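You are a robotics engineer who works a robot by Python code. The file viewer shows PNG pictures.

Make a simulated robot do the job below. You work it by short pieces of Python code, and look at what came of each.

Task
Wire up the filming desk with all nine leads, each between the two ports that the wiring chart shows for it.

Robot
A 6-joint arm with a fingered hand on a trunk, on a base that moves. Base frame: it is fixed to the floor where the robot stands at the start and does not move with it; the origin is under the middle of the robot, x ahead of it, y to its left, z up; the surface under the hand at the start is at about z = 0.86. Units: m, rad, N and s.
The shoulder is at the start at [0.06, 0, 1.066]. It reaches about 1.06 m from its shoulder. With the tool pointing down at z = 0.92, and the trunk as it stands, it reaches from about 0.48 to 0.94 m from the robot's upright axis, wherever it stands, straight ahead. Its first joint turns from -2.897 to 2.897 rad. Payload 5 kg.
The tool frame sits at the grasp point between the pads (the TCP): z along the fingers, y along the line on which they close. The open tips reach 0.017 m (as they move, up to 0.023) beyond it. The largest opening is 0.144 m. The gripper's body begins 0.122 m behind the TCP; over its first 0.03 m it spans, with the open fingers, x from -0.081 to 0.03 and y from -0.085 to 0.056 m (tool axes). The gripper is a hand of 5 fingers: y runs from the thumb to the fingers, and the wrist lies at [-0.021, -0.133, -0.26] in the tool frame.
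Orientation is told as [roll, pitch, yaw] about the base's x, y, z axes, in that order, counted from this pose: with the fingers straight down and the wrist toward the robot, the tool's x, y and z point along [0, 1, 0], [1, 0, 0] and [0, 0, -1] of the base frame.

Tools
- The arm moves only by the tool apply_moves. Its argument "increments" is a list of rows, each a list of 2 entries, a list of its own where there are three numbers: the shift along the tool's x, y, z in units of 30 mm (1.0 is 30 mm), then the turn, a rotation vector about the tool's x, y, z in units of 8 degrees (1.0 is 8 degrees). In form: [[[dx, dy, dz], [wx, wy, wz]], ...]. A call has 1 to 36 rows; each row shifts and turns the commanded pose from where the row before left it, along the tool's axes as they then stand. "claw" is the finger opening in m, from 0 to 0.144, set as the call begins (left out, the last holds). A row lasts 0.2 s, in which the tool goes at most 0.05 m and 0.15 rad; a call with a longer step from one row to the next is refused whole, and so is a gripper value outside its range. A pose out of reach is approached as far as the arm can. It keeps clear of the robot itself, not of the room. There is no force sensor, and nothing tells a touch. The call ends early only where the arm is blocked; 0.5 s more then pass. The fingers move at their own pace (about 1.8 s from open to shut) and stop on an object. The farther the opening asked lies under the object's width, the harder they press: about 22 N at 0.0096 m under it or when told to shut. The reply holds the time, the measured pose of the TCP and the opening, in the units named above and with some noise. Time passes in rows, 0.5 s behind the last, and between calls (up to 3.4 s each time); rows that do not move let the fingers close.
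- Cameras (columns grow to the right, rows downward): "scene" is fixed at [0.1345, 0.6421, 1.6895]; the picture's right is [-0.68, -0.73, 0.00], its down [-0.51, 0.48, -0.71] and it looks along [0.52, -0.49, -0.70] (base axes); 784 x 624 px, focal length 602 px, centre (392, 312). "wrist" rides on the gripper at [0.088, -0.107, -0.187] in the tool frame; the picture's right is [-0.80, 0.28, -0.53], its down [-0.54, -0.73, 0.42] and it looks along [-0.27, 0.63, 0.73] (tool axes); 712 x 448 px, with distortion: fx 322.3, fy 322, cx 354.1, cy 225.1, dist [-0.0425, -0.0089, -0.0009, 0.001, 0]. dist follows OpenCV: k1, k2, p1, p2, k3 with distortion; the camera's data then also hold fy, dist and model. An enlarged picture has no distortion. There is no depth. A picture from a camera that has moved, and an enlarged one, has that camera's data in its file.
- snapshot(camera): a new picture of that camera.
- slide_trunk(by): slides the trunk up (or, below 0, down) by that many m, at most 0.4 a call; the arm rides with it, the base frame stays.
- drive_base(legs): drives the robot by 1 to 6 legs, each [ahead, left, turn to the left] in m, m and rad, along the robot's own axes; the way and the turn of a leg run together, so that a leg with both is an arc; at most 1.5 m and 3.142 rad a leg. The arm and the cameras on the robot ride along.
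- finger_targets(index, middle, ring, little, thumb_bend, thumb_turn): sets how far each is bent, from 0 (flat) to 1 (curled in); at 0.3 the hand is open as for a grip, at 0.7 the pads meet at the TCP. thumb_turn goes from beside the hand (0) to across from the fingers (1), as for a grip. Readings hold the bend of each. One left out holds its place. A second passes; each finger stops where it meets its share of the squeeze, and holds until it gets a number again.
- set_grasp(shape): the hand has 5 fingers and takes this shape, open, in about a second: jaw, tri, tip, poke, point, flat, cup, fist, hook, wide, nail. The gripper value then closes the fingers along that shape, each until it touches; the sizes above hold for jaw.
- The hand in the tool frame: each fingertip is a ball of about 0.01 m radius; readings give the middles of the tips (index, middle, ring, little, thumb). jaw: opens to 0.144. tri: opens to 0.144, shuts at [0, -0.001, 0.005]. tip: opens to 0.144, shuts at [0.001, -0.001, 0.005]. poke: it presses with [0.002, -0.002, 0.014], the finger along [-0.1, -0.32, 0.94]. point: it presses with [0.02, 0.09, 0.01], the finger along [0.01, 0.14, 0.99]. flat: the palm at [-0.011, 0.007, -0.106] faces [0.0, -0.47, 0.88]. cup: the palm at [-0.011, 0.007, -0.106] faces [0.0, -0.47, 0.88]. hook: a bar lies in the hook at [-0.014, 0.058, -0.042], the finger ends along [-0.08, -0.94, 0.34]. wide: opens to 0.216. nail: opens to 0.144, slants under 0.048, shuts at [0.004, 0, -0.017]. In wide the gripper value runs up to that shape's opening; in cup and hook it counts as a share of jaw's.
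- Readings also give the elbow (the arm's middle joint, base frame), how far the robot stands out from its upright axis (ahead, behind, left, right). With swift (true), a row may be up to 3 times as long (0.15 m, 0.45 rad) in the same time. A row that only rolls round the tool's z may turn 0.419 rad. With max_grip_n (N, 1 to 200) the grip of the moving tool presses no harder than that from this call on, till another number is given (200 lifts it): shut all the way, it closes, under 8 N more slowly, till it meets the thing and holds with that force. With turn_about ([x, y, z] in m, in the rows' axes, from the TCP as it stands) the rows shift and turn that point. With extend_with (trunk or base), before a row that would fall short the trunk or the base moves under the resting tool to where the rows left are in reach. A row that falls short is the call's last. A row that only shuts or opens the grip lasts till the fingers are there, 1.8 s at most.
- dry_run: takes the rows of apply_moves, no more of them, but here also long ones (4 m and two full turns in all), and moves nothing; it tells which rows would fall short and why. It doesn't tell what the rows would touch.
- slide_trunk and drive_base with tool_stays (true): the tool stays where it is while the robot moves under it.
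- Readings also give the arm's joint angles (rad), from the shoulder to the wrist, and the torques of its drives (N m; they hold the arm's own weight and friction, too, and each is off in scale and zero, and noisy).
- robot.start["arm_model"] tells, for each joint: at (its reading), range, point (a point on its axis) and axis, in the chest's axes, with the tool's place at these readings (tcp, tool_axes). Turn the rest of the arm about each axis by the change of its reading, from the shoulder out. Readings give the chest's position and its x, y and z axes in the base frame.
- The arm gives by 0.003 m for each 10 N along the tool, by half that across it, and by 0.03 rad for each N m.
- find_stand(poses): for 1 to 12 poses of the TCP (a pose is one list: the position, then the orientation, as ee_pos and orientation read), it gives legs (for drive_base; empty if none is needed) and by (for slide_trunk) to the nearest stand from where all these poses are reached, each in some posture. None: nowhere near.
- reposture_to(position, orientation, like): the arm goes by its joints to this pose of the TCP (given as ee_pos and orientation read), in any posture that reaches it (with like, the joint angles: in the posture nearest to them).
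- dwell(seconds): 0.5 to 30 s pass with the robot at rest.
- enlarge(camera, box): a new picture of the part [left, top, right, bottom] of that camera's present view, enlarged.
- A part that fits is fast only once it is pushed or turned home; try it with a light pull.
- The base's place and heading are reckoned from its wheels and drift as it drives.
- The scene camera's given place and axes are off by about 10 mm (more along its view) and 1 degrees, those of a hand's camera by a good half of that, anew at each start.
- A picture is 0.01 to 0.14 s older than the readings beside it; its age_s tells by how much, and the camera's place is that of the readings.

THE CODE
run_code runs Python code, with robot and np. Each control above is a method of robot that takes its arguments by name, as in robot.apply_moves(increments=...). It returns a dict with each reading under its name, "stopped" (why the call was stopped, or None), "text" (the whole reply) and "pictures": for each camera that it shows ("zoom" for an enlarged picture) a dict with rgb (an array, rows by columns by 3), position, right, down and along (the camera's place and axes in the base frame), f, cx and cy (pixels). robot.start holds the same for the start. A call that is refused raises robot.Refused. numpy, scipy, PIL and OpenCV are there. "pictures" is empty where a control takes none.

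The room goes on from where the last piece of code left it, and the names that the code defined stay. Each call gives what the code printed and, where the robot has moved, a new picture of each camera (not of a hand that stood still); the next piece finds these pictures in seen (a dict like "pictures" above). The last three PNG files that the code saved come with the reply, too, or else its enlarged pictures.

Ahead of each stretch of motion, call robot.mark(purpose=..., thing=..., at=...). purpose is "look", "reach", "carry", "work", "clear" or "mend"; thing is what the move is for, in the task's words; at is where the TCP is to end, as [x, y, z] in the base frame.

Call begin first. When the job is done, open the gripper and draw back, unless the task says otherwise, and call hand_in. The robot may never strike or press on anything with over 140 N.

Request:
begin()

```text
The code runs in /workdir/runs/start0.
t: 0.0
ee_pos: [0.4949, 0.2302, 1.1712]
orientation: [0.0, 0.0, -0.001]
gripper_width: 0.1435
shape: jaw
bend: [0.3, 0.3, 0.3, 0.3, 0.3, 0.97]
fingertips: [[0.0087, 0.0813, 0.0048], [-0.0156, 0.082, 0.0061], [-0.0395, 0.0825, 0.0007], [-0.0609, 0.0803, -0.0265], [-0.0002, -0.0834, 0.003]]
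joint angles: [-0.606, -0.239, 0.0, 1.871, -0.738, 1.169, 0.422]
joint torques: [-0.16, -12.8, 0.79, -19.04, -1.57, -1.75, -0.09]
elbow: [0.0215, -0.0255, 1.4188]
trunk travel left (down, up): [-0.475, 0.115]
robot x, y, heading: [-0.0005, -0.0018, -0.003]
stands out: [0.603, 0.319, 0.336, 0.319]
chest position: [0.0006, 0.0009, 1.0658]
chest axes: [[1.0, 0.0, -0.0004], [0.0, 1.0, -0.0008], [0.0004, 0.0008, 1.0]]
at 0 s; pictures: scene, wrist
```

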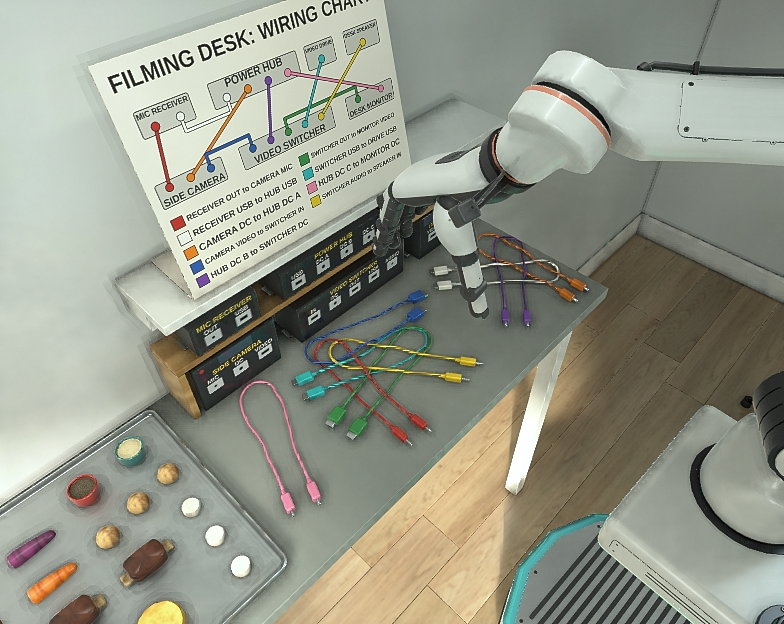

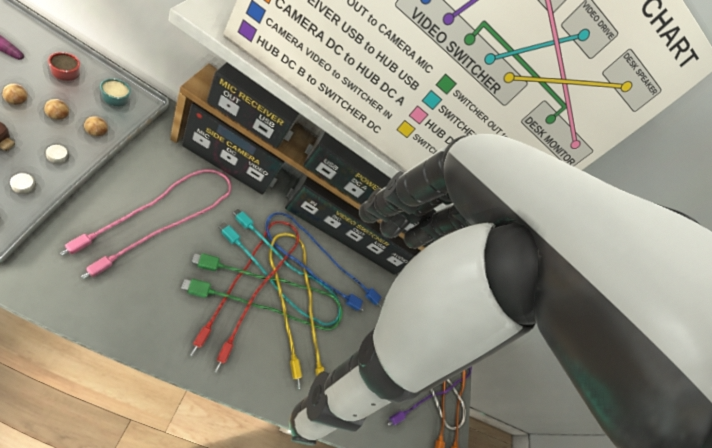

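```python
print(robot.start.keys())
for k,v in robot.start.items():
    if k not in('pictures','text'): print(k, v)
for c,p in robot.start['pictures'].items():
    print(c,{k:v for k,v in p.items() if k!='rgb'})
from PIL import Image
r=robot.enlarge(camera='scene',box=[80,0,420,300])
Image.fromarray(r['pictures']['zoom']['rgb']).save('a.png')
print({k:v for k,v in r['pictures']['zoom'].items() if k!='rgb'}, r['pictures']['zoom']['rgb'].shape)
r=robot.enlarge(camera='scene',box=[170,270,310,410])
Image.fromarray(r['pictures']['zoom']['rgb']).save('b.png')
r=robot.enlarge(camera='scene',box=[270,190,450,340])
Image.fromarray(r['pictures']['zoom']['rgb']).save('c.png')
```

```text
dict_keys(['stopped', 'text', 't', 'ee_pos', 'orientation', 'gripper_width', 'shape', 'bend', 'fingertips', 'joint angles', 'joint torques', 'elbow', 'trunk travel left (down, up)', 'robot x, y, heading', 'stands out', 'chest position', 'chest axes', 'pictures', 'arm_model'])
stopped None
t 0.0
ee_pos [0.4949, 0.2302, 1.1712]
orientation [0.0, 0.0, -0.001]
gripper_width 0.1435
shape jaw
bend [0.3, 0.3, 0.3, 0.3, 0.3, 0.97]
fingertips [[0.0087, 0.0813, 0.0048], [-0.0156, 0.082, 0.0061], [-0.0395, 0.0825, 0.0007], [-0.0609, 0.0803, -0.0265], [-0.0002, -0.0834, 0.003]]
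joint angles [-0.606, -0.239, 0.0, 1.871, -0.738, 1.169, 0.422]
joint torques [-0.16, -12.8, 0.79, -19.04, -1.57, -1.75, -0.09]
elbow [0.0215, -0.0255, 1.4188]
trunk travel left (down, up) [-0.475, 0.115]
robot x, y, heading [-0.0005, -0.0018, -0.003]
stands out [0.603, 0.319, 0.336, 0.319]
chest position [0.0006, 0.0009, 1.0658]
chest axes [[1.0, 0.0, -0.0004], [0.0, 1.0, -0.0008], [0.0004, 0.0008, 1.0]]
arm_model {'at': [-0.60493, -0.23841, 0.0, 1.87012, -0.73862, 1.16972, 0.42202], 'range': [[-2.86234, 2.86234], [-1.46608, 2.05949], [0.0, 0.0], [0.03491, 2.56563], [-2.86234, 2.86234], [-2.86234, 2.86234], [-3.00197, 3.00197]], 'point': [[0.0597, -0.0008, -0.1714], [0.0596, -0.0009, 0.0003], [0.039, -0.0152, 0.1034], [0.0221, -0.0271, 0.3532], [0.1318, 0.0488, 0.3844], [0.3609, 0.2072, 0.3676], [0.403, 0.2073, 0.3117]], 'axis': [[0.0004, 0.0008, -1.0], [-0.5688, 0.8225, 0.0005], [0.0, 0.0, 0.0], [-0.5688, 0.8225, 0.0005], [0.821, 0.5678, -0.0602], [0.0175, 0.7909, -0.6118], [0.6018, 0.0014, -0.7986]], 'slides': [False, False, False, False, False, False, False], 'tcp': [0.4942, 0.2289, 0.1074], 'tool_axes': [[-0.0003, 1.0, 0.0015], [1.0, 0.0003, 0.0], [0.0, 0.0015, -1.0]]}
scene {'position': array([0.1345, 0.6421, 1.6895]), 'right': array([-0.6836, -0.7298,  0.    ]), 'down': array([-0.5131,  0.4806, -0.7111]), 'along': array([ 0.519 , -0.4862, -0.7031]), 'f': 601.8, 'cx': 392.0, 'cy': 312.0, 'age_s': 0.13}
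wrist {'position': array([0.3876, 0.3187, 1.3592]), 'right': array([ 0.2856, -0.7954,  0.5346]), 'down': array([-0.725 , -0.5441, -0.4224]), 'along': array([ 0.6268, -0.2669, -0.732 ]), 'f': 322.3, 'cx': 354.1, 'cy': 225.1, 'fy': 322.0, 'dist': array([-0.0425, -0.0089, -0.0009,  0.001 ,  0.    ]), 'model': 'radial', 'age_s': 0.11}
{'position': array([0.1345, 0.6421, 1.6895]), 'right': array([-0.6836, -0.7298,  0.    ]), 'down': array([-0.5131,  0.4806, -0.7111]), 'along': array([ 0.519 , -0.4862, -0.7031]), 'f': 1251.7, 'cx': 687.4, 'cy': 649.0, 'age_s': 0.13} (624, 784, 3)
at 0 s; pictures: a.png, b.png, c.png
```

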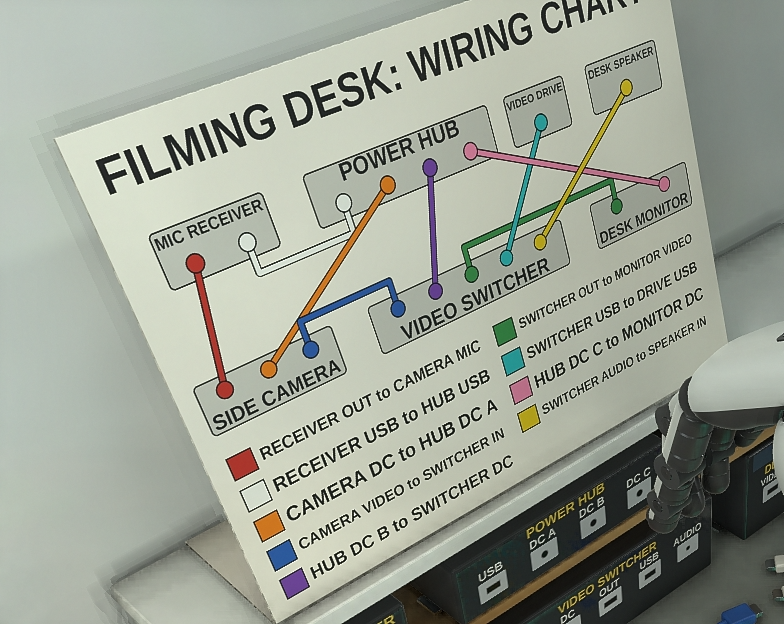

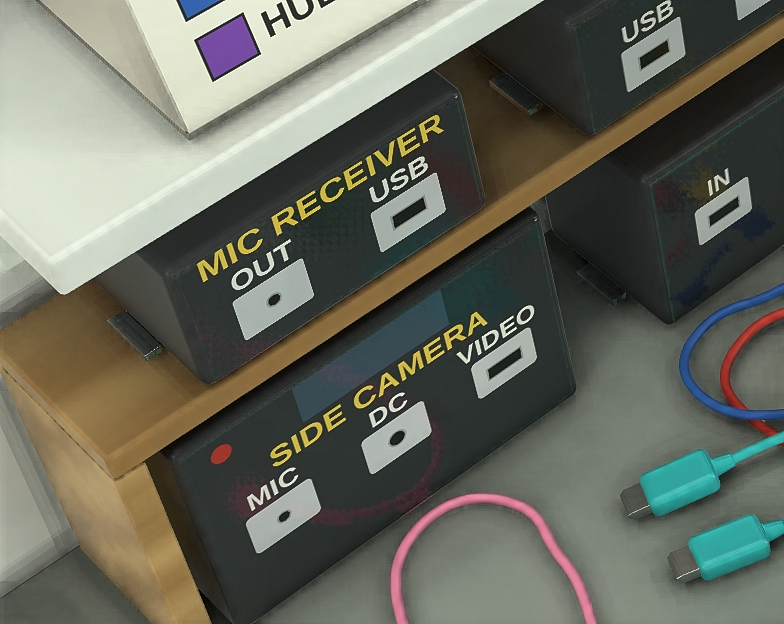

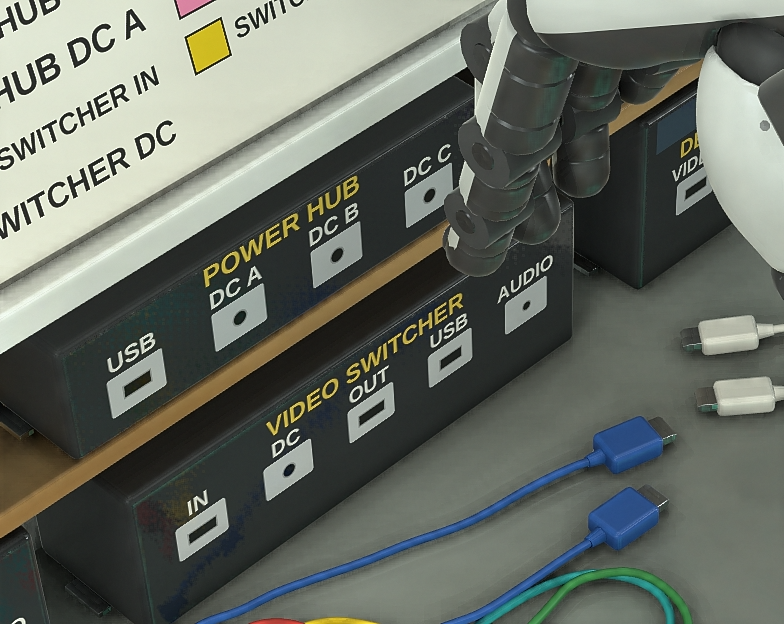

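```python
def zoom(cam,box,name=None):
    r=robot.enlarge(camera=cam,box=box)
    p=r['pictures']['zoom']
    if name: Image.fromarray(p['rgb']).save(name)
    return p
Z={}
Z['mid']=zoom('scene',[280,280,490,460],'a.png')
Z['right']=zoom('scene',[420,200,610,350],'b.png')
Z['pink']=zoom('scene',[200,370,390,530],'c.png')
```

```text
at 0 s; pictures: a.png, b.png, c.png
```

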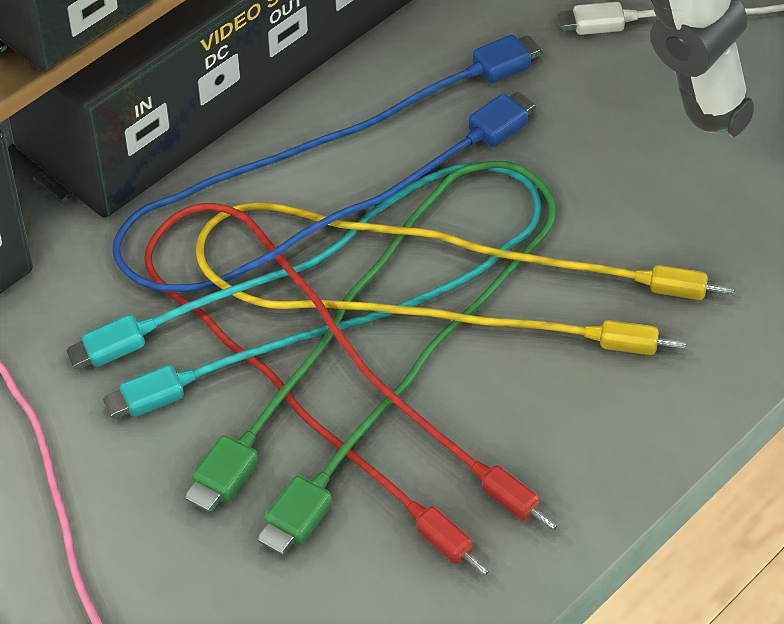

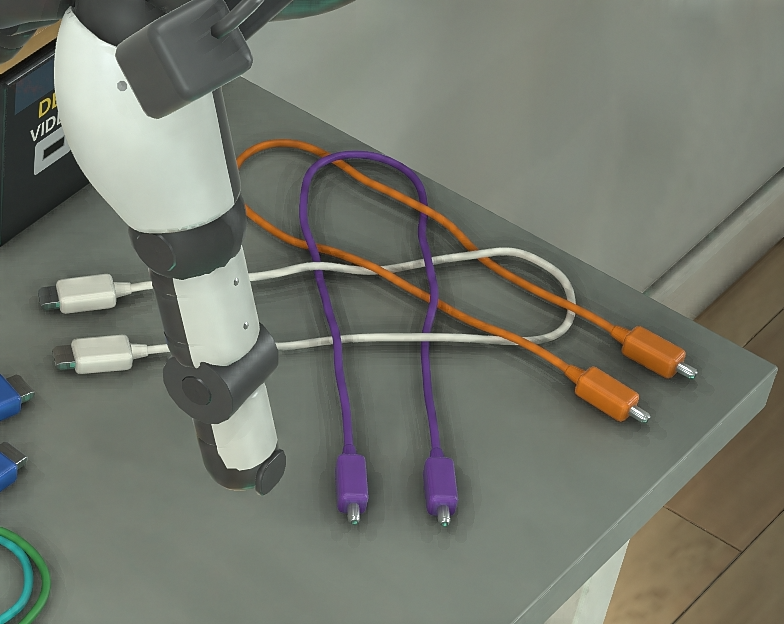

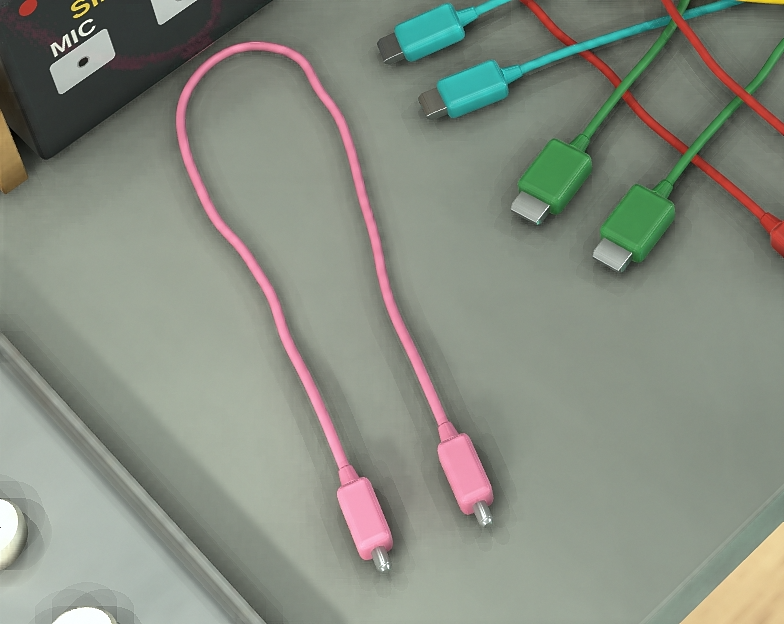

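```python
W={}
W['a']=zoom('wrist',[160,50,340,200],'a.png')
W['b']=zoom('wrist',[270,120,450,280],'b.png')
W['c']=zoom('wrist',[160,190,400,400],'c.png')
for k in W: print({a:b for a,b in W[k].items() if a!='rgb'},W[k]['rgb'].shape)
```

```text
{'position': array([0.3876, 0.3187, 1.3592]), 'right': array([ 0.2856, -0.7954,  0.5346]), 'down': array([-0.725 , -0.5441, -0.4224]), 'along': array([ 0.6268, -0.2669, -0.732 ]), 'f': 926.1, 'cx': 665.4, 'cy': 521.1, 'age_s': 0.11} (449, 712, 3)
{'position': array([0.3876, 0.3187, 1.3592]), 'right': array([ 0.2856, -0.7954,  0.5346]), 'down': array([-0.725 , -0.5441, -0.4224]), 'along': array([ 0.6268, -0.2669, -0.732 ]), 'f': 897.6, 'cx': 339.6, 'cy': 295.0, 'age_s': 0.11} (449, 712, 3)
{'position': array([0.3876, 0.3187, 1.3592]), 'right': array([ 0.2856, -0.7954,  0.5346]), 'down': array([-0.725 , -0.5441, -0.4224]), 'along': array([ 0.6268, -0.2669, -0.732 ]), 'f': 664.7, 'cx': 516.1, 'cy': 73.4, 'age_s': 0.11} (449, 712, 3)
at 0 s; pictures: a.png, b.png, c.png
```

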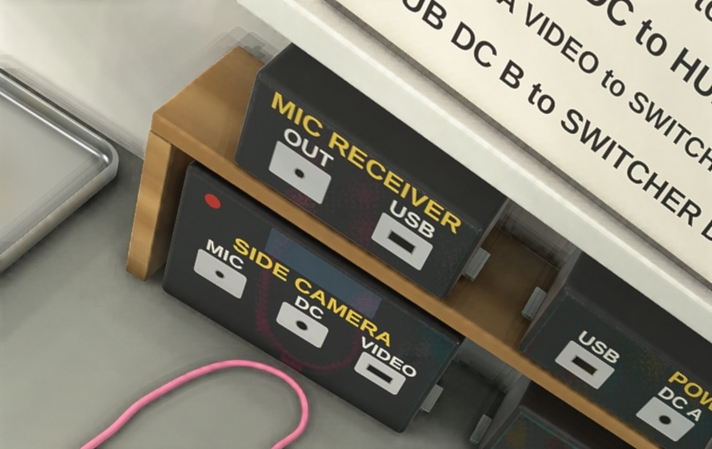

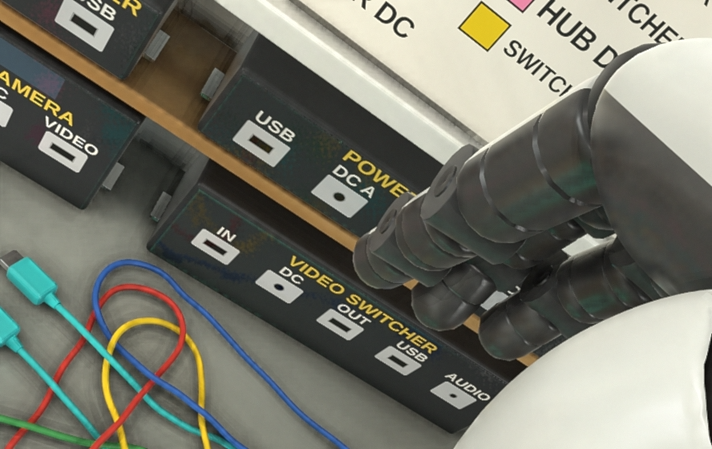

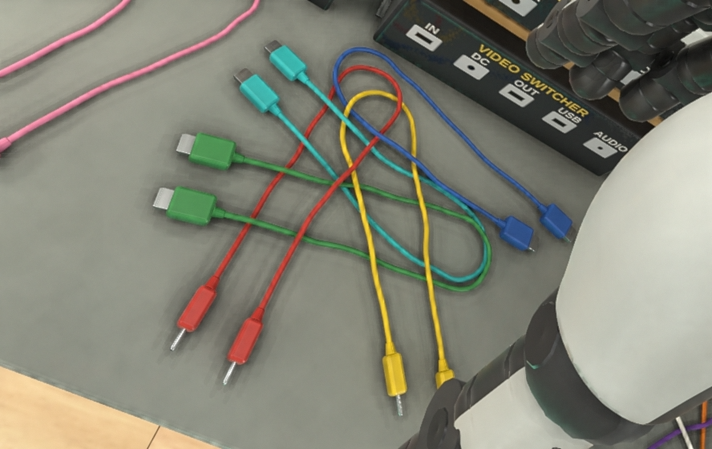

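```python
import cv2, pickle
def ray(p,u,v):
    if 'dist' in p and p.get('dist') is not None:
        K=np.array([[p['f'],0,p['cx']],[0,p['fy'],p['cy']],[0,0,1]])
        x,y=cv2.undistortPoints(np.array([[[u,v]]],float),K,np.array(p['dist']))[0,0]
    else:
        x=(u-p['cx'])/p['f'];y=(v-p['cy'])/p['f']
    d=np.array(p['along'])+x*np.array(p['right'])+y*np.array(p['down'])
    return np.array(p['position']),d/np.linalg.norm(d)
def onz(p,u,v,z):
    o,d=ray(p,u,v); return o+d*(z-o[2])/d[2]
def tri(rays):
    A=np.zeros((3,3));b=np.zeros(3)
    for o,d in rays:
        M=np.eye(3)-np.outer(d,d);A+=M;b+=M@o
    X=np.linalg.solve(A,b)
    return X,[np.linalg.norm(np.cross(X-o,d)) for o,d in rays]
Z['left']=zoom('scene',[170,270,310,410])
Z['hub']=zoom('scene',[270,190,450,340])
pairs={'rec_out':(('left',273,300),('a',300,173)),'rec_usb':(('left',409,212),('a',403,241)),
'cam_mic':(('left',284,516),('a',219,273)),'cam_dc':(('left',397,437),('a',302,325)),'cam_vid':(('left',504,363),('a',380,373)),
'hub_usb':(('hub',137,383),('b',262,143)),'hub_a':(('hub',239,317),('b',339,197)),
'sw_in':(('hub',202,530),('b',215,246)),'sw_dc':(('hub',289,470),('b',279,286)),'sw_out':(('hub',371,413),('b',340,324)),'sw_usb':(('hub',450,358),('b',398,360)),'sw_aud':(('hub',526,305),('b',453,395)),
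'cam_botR':(('left',575,392),('a',401,432)),'cam_botL':(('left',236,622),('a',164,290)),
'red1':(('mid',486,572),('c',172,348)),'red2':(('mid',555,526),('c',225,384)),'yel1':(('mid',685,345),('c',401,415)),
'grn1':(('mid',200,503),('c',180,143)),'grn2':(('mid',273,546),('c',157,198)),'teal1':(('mid',71,357),('c',269,45)),
}
for k,(a,b) in pairs.items():
    X,e=tri([ray(Z[a[0]],*a[1:]),ray(W[b[0]],*b[1:])]);print(k,X.round(4),np.round(e,4))
```

```text
rec_out [0.7349 0.425  1.0368] [0.0169 0.0169]
rec_usb [0.7358 0.3717 1.0395] [0.0173 0.0173]
cam_mic [0.7253 0.4446 0.9525] [0.0164 0.0164]
cam_dc [0.7253 0.3979 0.9559] [0.0169 0.0169]
cam_vid [0.7245 0.3523 0.9602] [0.0172 0.0172]
hub_usb [0.7372 0.268  1.0443] [0.0186 0.0186]
hub_a [0.737  0.2185 1.0469] [0.0197 0.0197]
sw_in [0.7165 0.2568 0.9767] [0.0179 0.0179]
sw_dc [0.7093 0.2169 0.9884] [0.0182 0.0182]
sw_out [0.6995 0.1808 1.0031] [0.0185 0.0185]
sw_usb [0.6823 0.1526 1.0266] [0.0187 0.0187]
sw_aud [0.6509 0.14   1.0665] [0.0188 0.0188]
cam_botR [0.7221 0.3275 0.9284] [0.0168 0.0168]
cam_botL [0.7274 0.4702 0.9128] [0.0176 0.0176]
red1 [0.4535 0.2956 0.9599] [0.0066 0.0066]
red2 [0.4466 0.2644 0.9698] [0.0057 0.0057]
yel1 [0.458  0.1827 1.0085] [0.0021 0.0021]
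grn1 [0.5603 0.3545 0.9456] [0.0121 0.0121]
grn2 [0.5233 0.3463 0.9484] [0.0106 0.0106]
teal1 [0.6608 0.3469 0.9379] [0.0163 0.0163]
at 0 s; pictures: 011_zoom.png, 012_zoom.png
```

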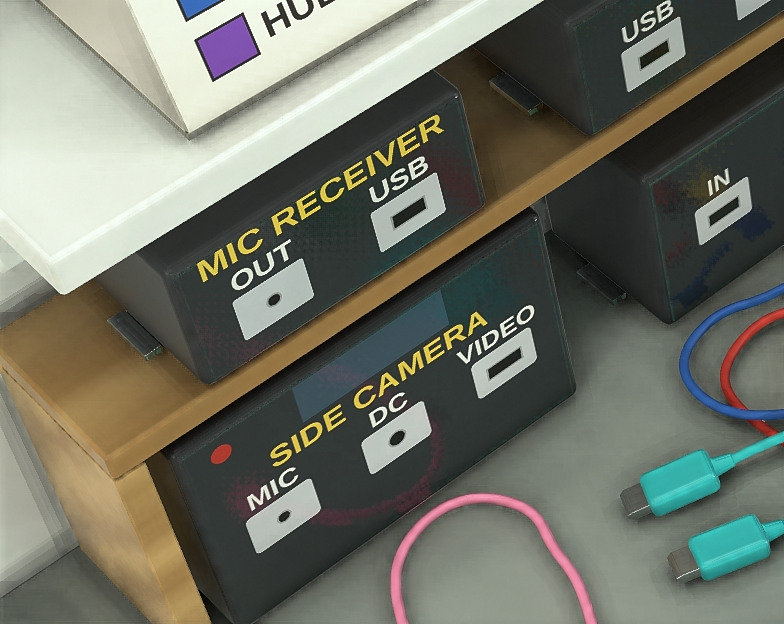

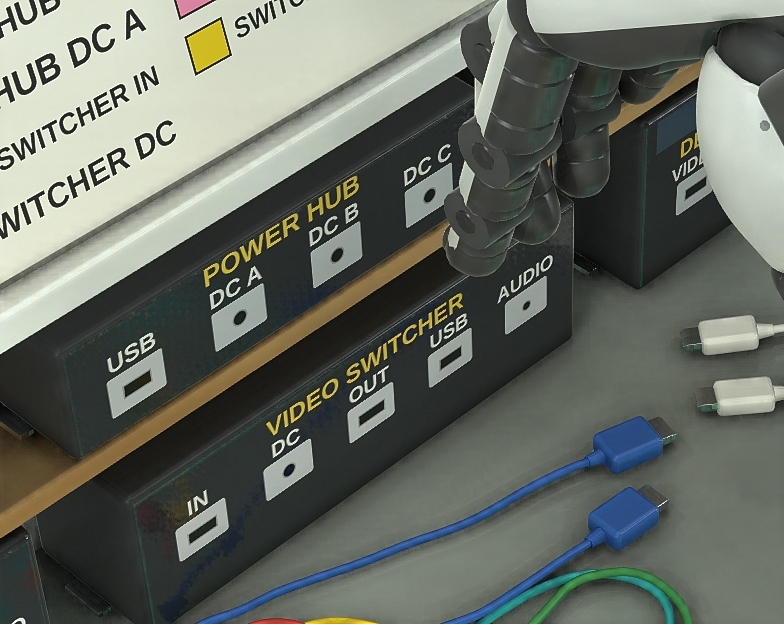

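```python
for k,(a,b) in pairs.items():
    if k[:3] in('red','yel','grn','tea') or 'bot' in k:
        print(k,onz(Z[a[0]],*a[1:],0.862).round(4),onz(W[b[0]],*b[1:],0.862).round(4))
def proj(p,X):
    d=np.array(X)-np.array(p['position']);z=d@np.array(p['along'])
    x=d@np.array(p['right'])/z;y=d@np.array(p['down'])/z
    if p.get('dist') is not None:
        k1,k2,p1,p2,k3=p['dist'];r2=x*x+y*y;c=1+k1*r2+k2*r2*r2
        x,y=x*c+2*p1*x*y+p2*(r2+2*x*x),y*c+p1*(r2+2*y*y)+2*p2*x*y
        return np.array([p['cx']+p['f']*x,p['cy']+p['fy']*y])
    return np.array([p['cx']+p['f']*x,p['cy']+p['f']*y])
from scipy.spatial.transform import Rotation as Rot
R0=np.array([[0,1,0],[1,0,0],[0,0,-1.]]).T
def Rof(o): return Rot.from_euler('xyz',o).as_matrix()@R0
def oof(R): return Rot.from_matrix(R@R0.T).as_euler('xyz')
from PIL import ImageDraw
s=robot.start
Z['hand']=zoom('scene',[360,150,560,340])
im=Image.fromarray(Z['hand']['rgb']);d=ImageDraw.Draw(im)
for t in s['fingertips']:
    X=np.array(s['ee_pos'])+Rof(s['orientation'])@np.array(t)
    u,v=proj(Z['hand'],X);r=0.01*Z['hand']['f']/np.linalg.norm(X-Z['hand']['position'])
    d.ellipse([u-r,v-r,u+r,v+r],outline=(255,0,0))
im.save('a.png')
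p=s['pictures']['wrist']
im=Image.fromarray(p['rgb']);d=ImageDraw.Draw(im)
for t in s['fingertips']:
    X=np.array(s['ee_pos'])+Rof(s['orientation'])@np.array(t)
    u,v=proj(p,X);r=0.01*p['f']/np.linalg.norm(X-p['position'])
    d.ellipse([u-r,v-r,u+r,v+r],outline=(255,0,0))
u,v=proj(p,s['ee_pos']);d.ellipse([u-3,v-3,u+3,v+3],outline=(255,255,0))
im.save('b.png')
```

```text
cam_botR [0.7964 0.298  0.862 ] [0.7499 0.3261 0.862 ]
cam_botL [0.79   0.4586 0.862 ] [0.7421 0.4813 0.862 ]
red1 [0.5027 0.2531 0.862 ] [0.463  0.2851 0.862 ]
red2 [0.4984 0.2119 0.862 ] [0.4572 0.2449 0.862 ]
yel1 [0.5291 0.0858 0.862 ] [0.4853 0.1236 0.862 ]
grn1 [0.6225 0.3254 0.862 ] [0.5807 0.3559 0.862 ]
grn2 [0.5806 0.3157 0.862 ] [0.5397 0.3462 0.862 ]
teal1 [0.7355 0.3175 0.862 ] [0.6881 0.347  0.862 ]
at 0 s; pictures: a.png, b.png
```

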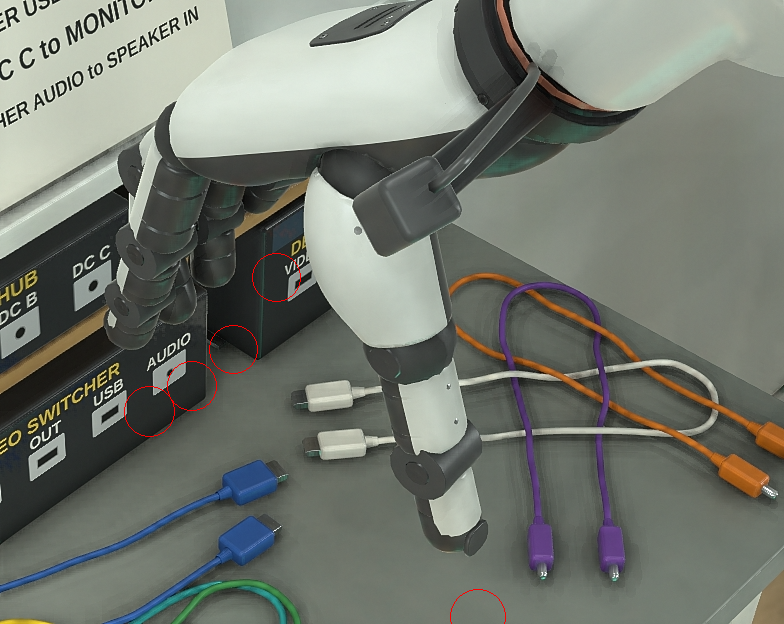

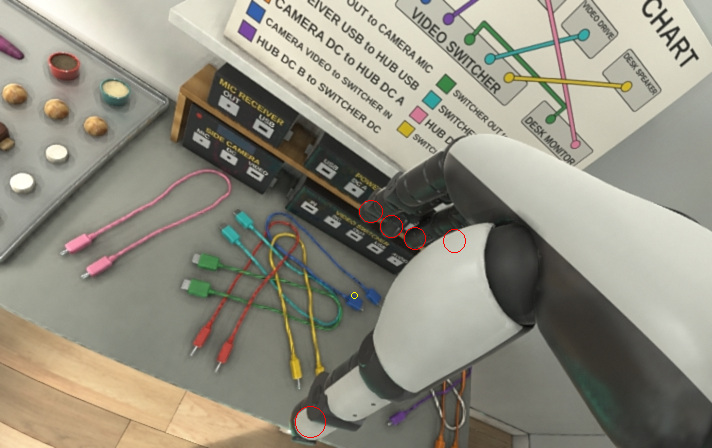

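```python
import os
print(os.cpu_count())
Z['h1']=zoom('scene',[295,305,425,409],'a.png')
Z['h2']=zoom('scene',[310,360,440,464],'b.png')
Z['h3']=zoom('scene',[370,280,500,384],'c.png')
print(Z['h1']['f'])
```

```text
2
3610.8
at 0 s; pictures: a.png, b.png, c.png
```

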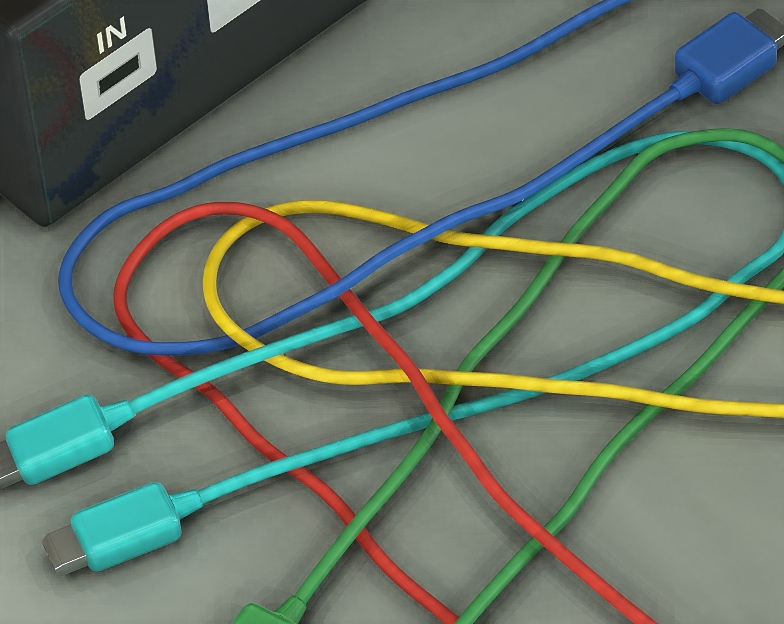

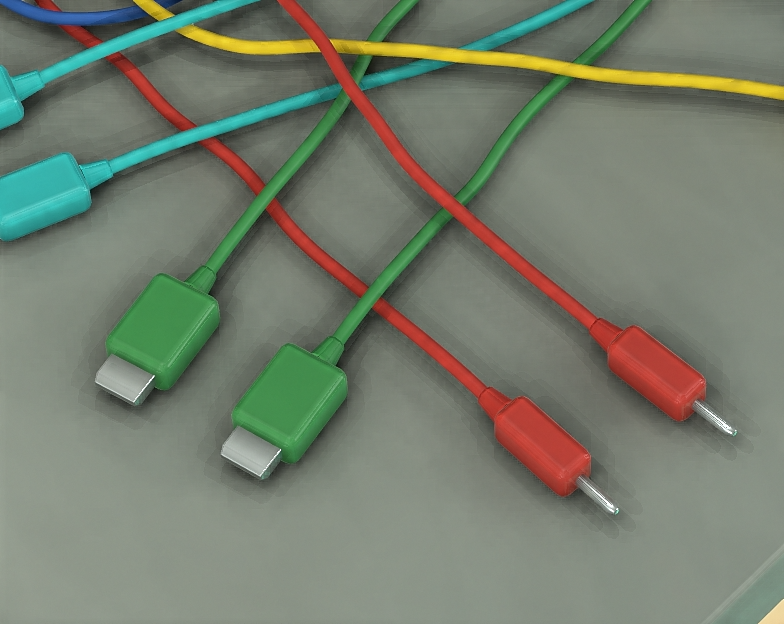

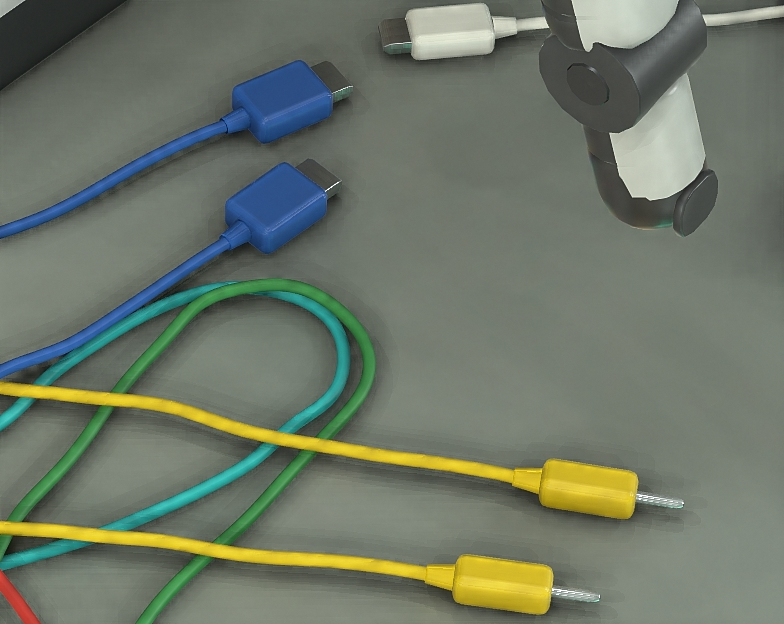

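```python
from scipy.optimize import least_squares
CAL={'scene':np.zeros(6),'wrist':np.zeros(6)}
def camR(p): 
    R=np.array([p['right'],p['down'],p['along']],float).T
    U,_,Vt=np.linalg.svd(R);return U@Vt
def kind(p): return 'scene' if np.linalg.norm(np.array(p['position'])-[0.1345,0.6421,1.6895])<1e-3 else 'wrist'
def fix(p,cal=None):
    c=(cal or CAL)[kind(p)];R=camR(p);q=dict(p)
    q['position']=np.array(p['position'])+R@c[:3];R=R@Rot.from_rotvec(c[3:]).as_matrix()
    q['right'],q['down'],q['along']=R.T;return q
tips=[np.array(s['ee_pos'])+Rof(s['orientation'])@np.array(t) for t in s['fingertips']]
camw=np.array(s['pictures']['wrist']['position'])
names=list(pairs)
zp={'cam_botR':0,'cam_botL':0,'red1':.006,'red2':.006,'yel1':.006,'grn1':.006,'grn2':.006,'teal1':.006}
def res(x):
    cal={'scene':x[:6],'wrist':x[6:12]};zt=x[12];P=x[13:].reshape(-1,3);r=[]
    r+=list(x[:3]/0.012)+list(x[3:6]/0.02)+list(x[6:9]/0.003)+list(x[9:12]/0.006)+[(zt-0.86)/0.005]
    for k,X in zip(names,P):
        a,b=pairs[k]
        r+=list((proj(fix(Z[a[0]],cal),X)-a[1:])/2)+list((proj(fix(W[b[0]],cal),X)-b[1:])/1.5)
        if k in zp: r.append((X[2]-zt-zp[k])/0.002)
    D=dict(zip(names,P))
    for g in (['rec_out','rec_usb'],['cam_mic','cam_dc','cam_vid'],['hub_usb','hub_a'],['sw_in','sw_dc','sw_out','sw_usb','sw_aud']):
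        for k in g[1:]: r.append((D[k][2]-D[g[0]][2])/0.0005)
    for k in('cam_botR','cam_botL'): r.append((D[k][0]-D['cam_dc'][0])/0.003)
    h=fix(Z['hand'],cal)
    r+=list((proj(h,tips[0])-[133,325])/6)+list((proj(h,tips[4])-[450,526])/6)+list((proj(h,tips[2])-[214,266])/6)
    return np.array(r)
P0=[]
for k in names:
    a,b=pairs[k];P0.append(onz(W[b[0]],*b[1:],0.865 if k in zp else (0.99 if k[:3] in('rec','hub') else 0.9)))
sol=least_squares(res,np.r_[np.zeros(12),0.86,np.ravel(P0)])
x=sol.x;print(x[:13].round(4),sol.cost)
for k,X in zip(names,x[13:].reshape(-1,3)):print(k,X.round(4))
CAL={'scene':x[:6].copy(),'wrist':x[6:12].copy()}
def ortho(pics,z,xr,yr,ppm):
    xs=np.arange(xr[1],xr[0],-1/ppm);ys=np.arange(yr[1],yr[0],-1/ppm)
    X,Y=np.meshgrid(xs,ys,indexing='ij');P=np.stack([X,Y,np.full_like(X,z)],-1)
    out=np.zeros(P.shape,np.uint8)
    for p in pics:
        q=fix(p);uv=proj(q,P.reshape(-1,3)).reshape(2,*X.shape).astype(np.float32)
        im=cv2.remap(p['rgb'],uv[0],uv[1],cv2.INTER_LINEAR);h,w=p['rgb'].shape[:2]
        m=(uv[0]>1)&(uv[0]<w-2)&(uv[1]>1)&(uv[1]<h-2)&(((P-q['position'])@q['along'])>0);out[m]=im[m]
    return out
def grid(img,xr,yr,ppm,st=0.05):
    im=Image.fromarray(img);d=ImageDraw.Draw(im,'RGBA')
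    for xx in np.arange(np.ceil(xr[0]/st)*st,xr[1],st):
        v=(xr[1]-xx)*ppm;d.line([0,v,im.width,v],fill=(255,255,255,60));d.text((2,v),'%.2f'%xx,fill=(255,255,0))
    for yy in np.arange(np.ceil(yr[0]/st)*st,yr[1],st):
        u=(yr[1]-yy)*ppm;d.line([u,0,u,im.height],fill=(255,255,255,60));d.text((u,2),'%.2f'%yy,fill=(255,255,0))
    return im
xr=(0.35,0.85);yr=(-0.35,0.7)
grid(ortho([s['pictures']['scene'],Z['left'],Z['hub'],Z['right'],Z['pink'],Z['mid']],x[12]+0.005,xr,yr,1400),xr,yr,1400).save('a.png')
```

```text
[ 3.100e-03  1.200e-02 -8.500e-03 -2.830e-02  5.400e-03  5.000e-03
  6.000e-04  1.400e-03 -1.000e-04 -8.000e-04 -3.000e-04  4.000e-04
  8.609e-01] 9.583867341156587
rec_out [0.7429 0.4314 1.0034]
rec_usb [0.7457 0.375  1.0035]
cam_mic [0.7409 0.4531 0.9036]
cam_dc [0.7435 0.4029 0.9035]
cam_vid [0.7455 0.3531 0.9036]
hub_usb [0.7508 0.2639 1.0033]
hub_a [0.7527 0.21   1.0033]
sw_in [0.7493 0.2439 0.9048]
sw_dc [0.7514 0.1938 0.9048]
sw_out [0.7536 0.144  0.9048]
sw_usb [0.7559 0.0941 0.9048]
sw_aud [0.7579 0.044  0.9048]
cam_botR [0.7476 0.3251 0.8614]
cam_botL [0.7439 0.481  0.8602]
red1 [0.4608 0.2841 0.8668]
red2 [0.4554 0.2445 0.8672]
yel1 [0.483  0.1241 0.8673]
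grn1 [0.5772 0.3541 0.867 ]
grn2 [0.5368 0.3446 0.8669]
teal1 [0.685  0.346  0.8664]
at 0 s; pictures: a.png
```

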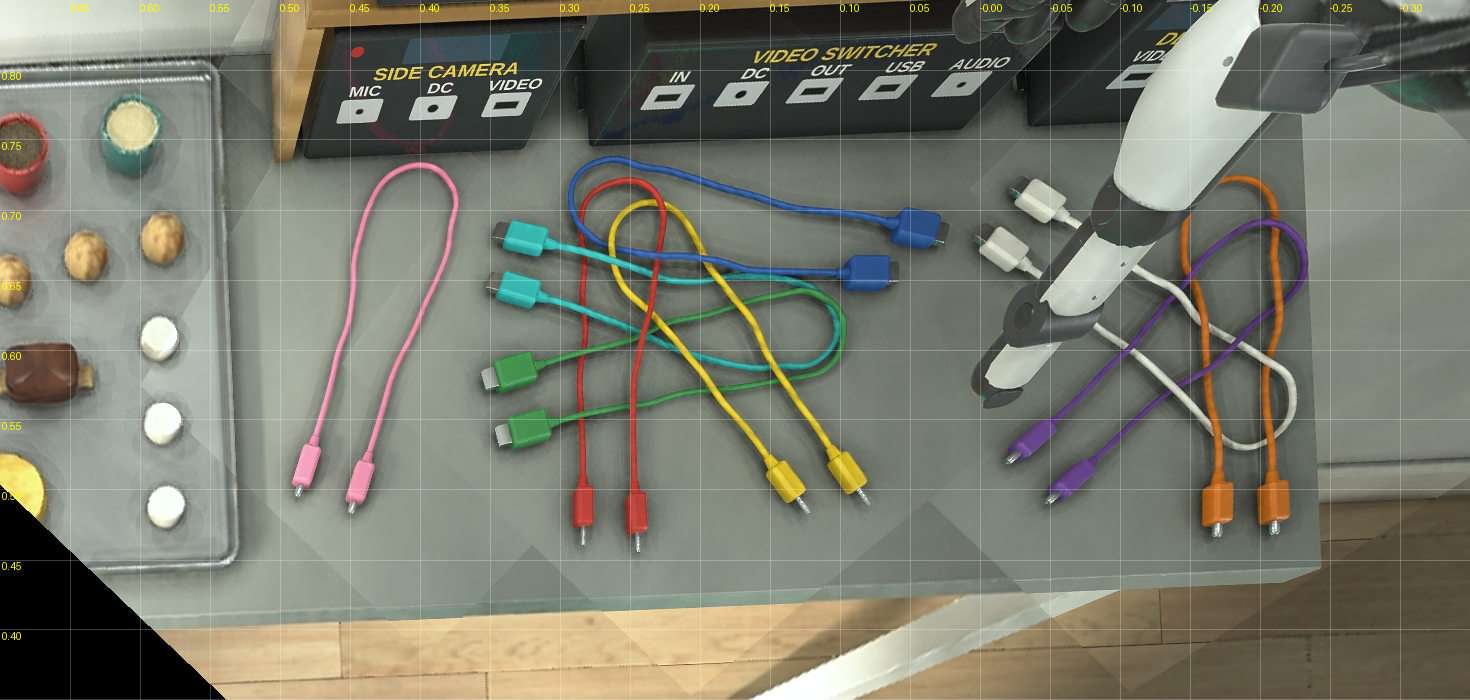

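```python
def zoomat(cam,X,half,name=None,ref=None):
    p=ref or (s['pictures']['scene'] if cam=='scene' else seen['wrist'])
    u,v=proj(fix(p),X);H,Wd=p['rgb'].shape[:2];hv=half*H/Wd
    l=min(max(u-half,0),Wd-2*half);t=min(max(v-hv,0),H-2*hv)
    return zoom(cam,[int(round(l)),int(round(t)),int(round(l+2*half)),int(round(t+2*hv))],name)
def up(p,k=2,box=None):
    a=p['rgb'] if box is None else p['rgb'][box[1]:box[3],box[0]:box[2]]
    return cv2.resize(a,None,fx=k,fy=k,interpolation=cv2.INTER_CUBIC)
a=zoomat('scene',[0.555,0.335,0.866],32)
b=zoomat('scene',[0.485,0.265,0.866],32)
c=zoomat('scene',[0.665,0.33,0.866],32)
d=zoomat('scene',[0.51,0.46,0.866],32)
print(a['f'])
Image.fromarray(np.vstack([np.hstack([a['rgb'],b['rgb']]),np.hstack([c['rgb'],d['rgb']])])).save('a.png')
a=zoom('scene',[450,270,510,330]);b=zoom('scene',[365,205,425,265])
Image.fromarray(np.hstack([a['rgb'],b['rgb']])).save('b.png')
a=zoom('scene',[195,320,260,372]);b=zoom('scene',[195,350,280,400])
Image.fromarray(np.hstack([a['rgb'],b['rgb']])).save('c.png')
```

```text
7372.1
at 0 s; pictures: a.png, b.png, c.png
```

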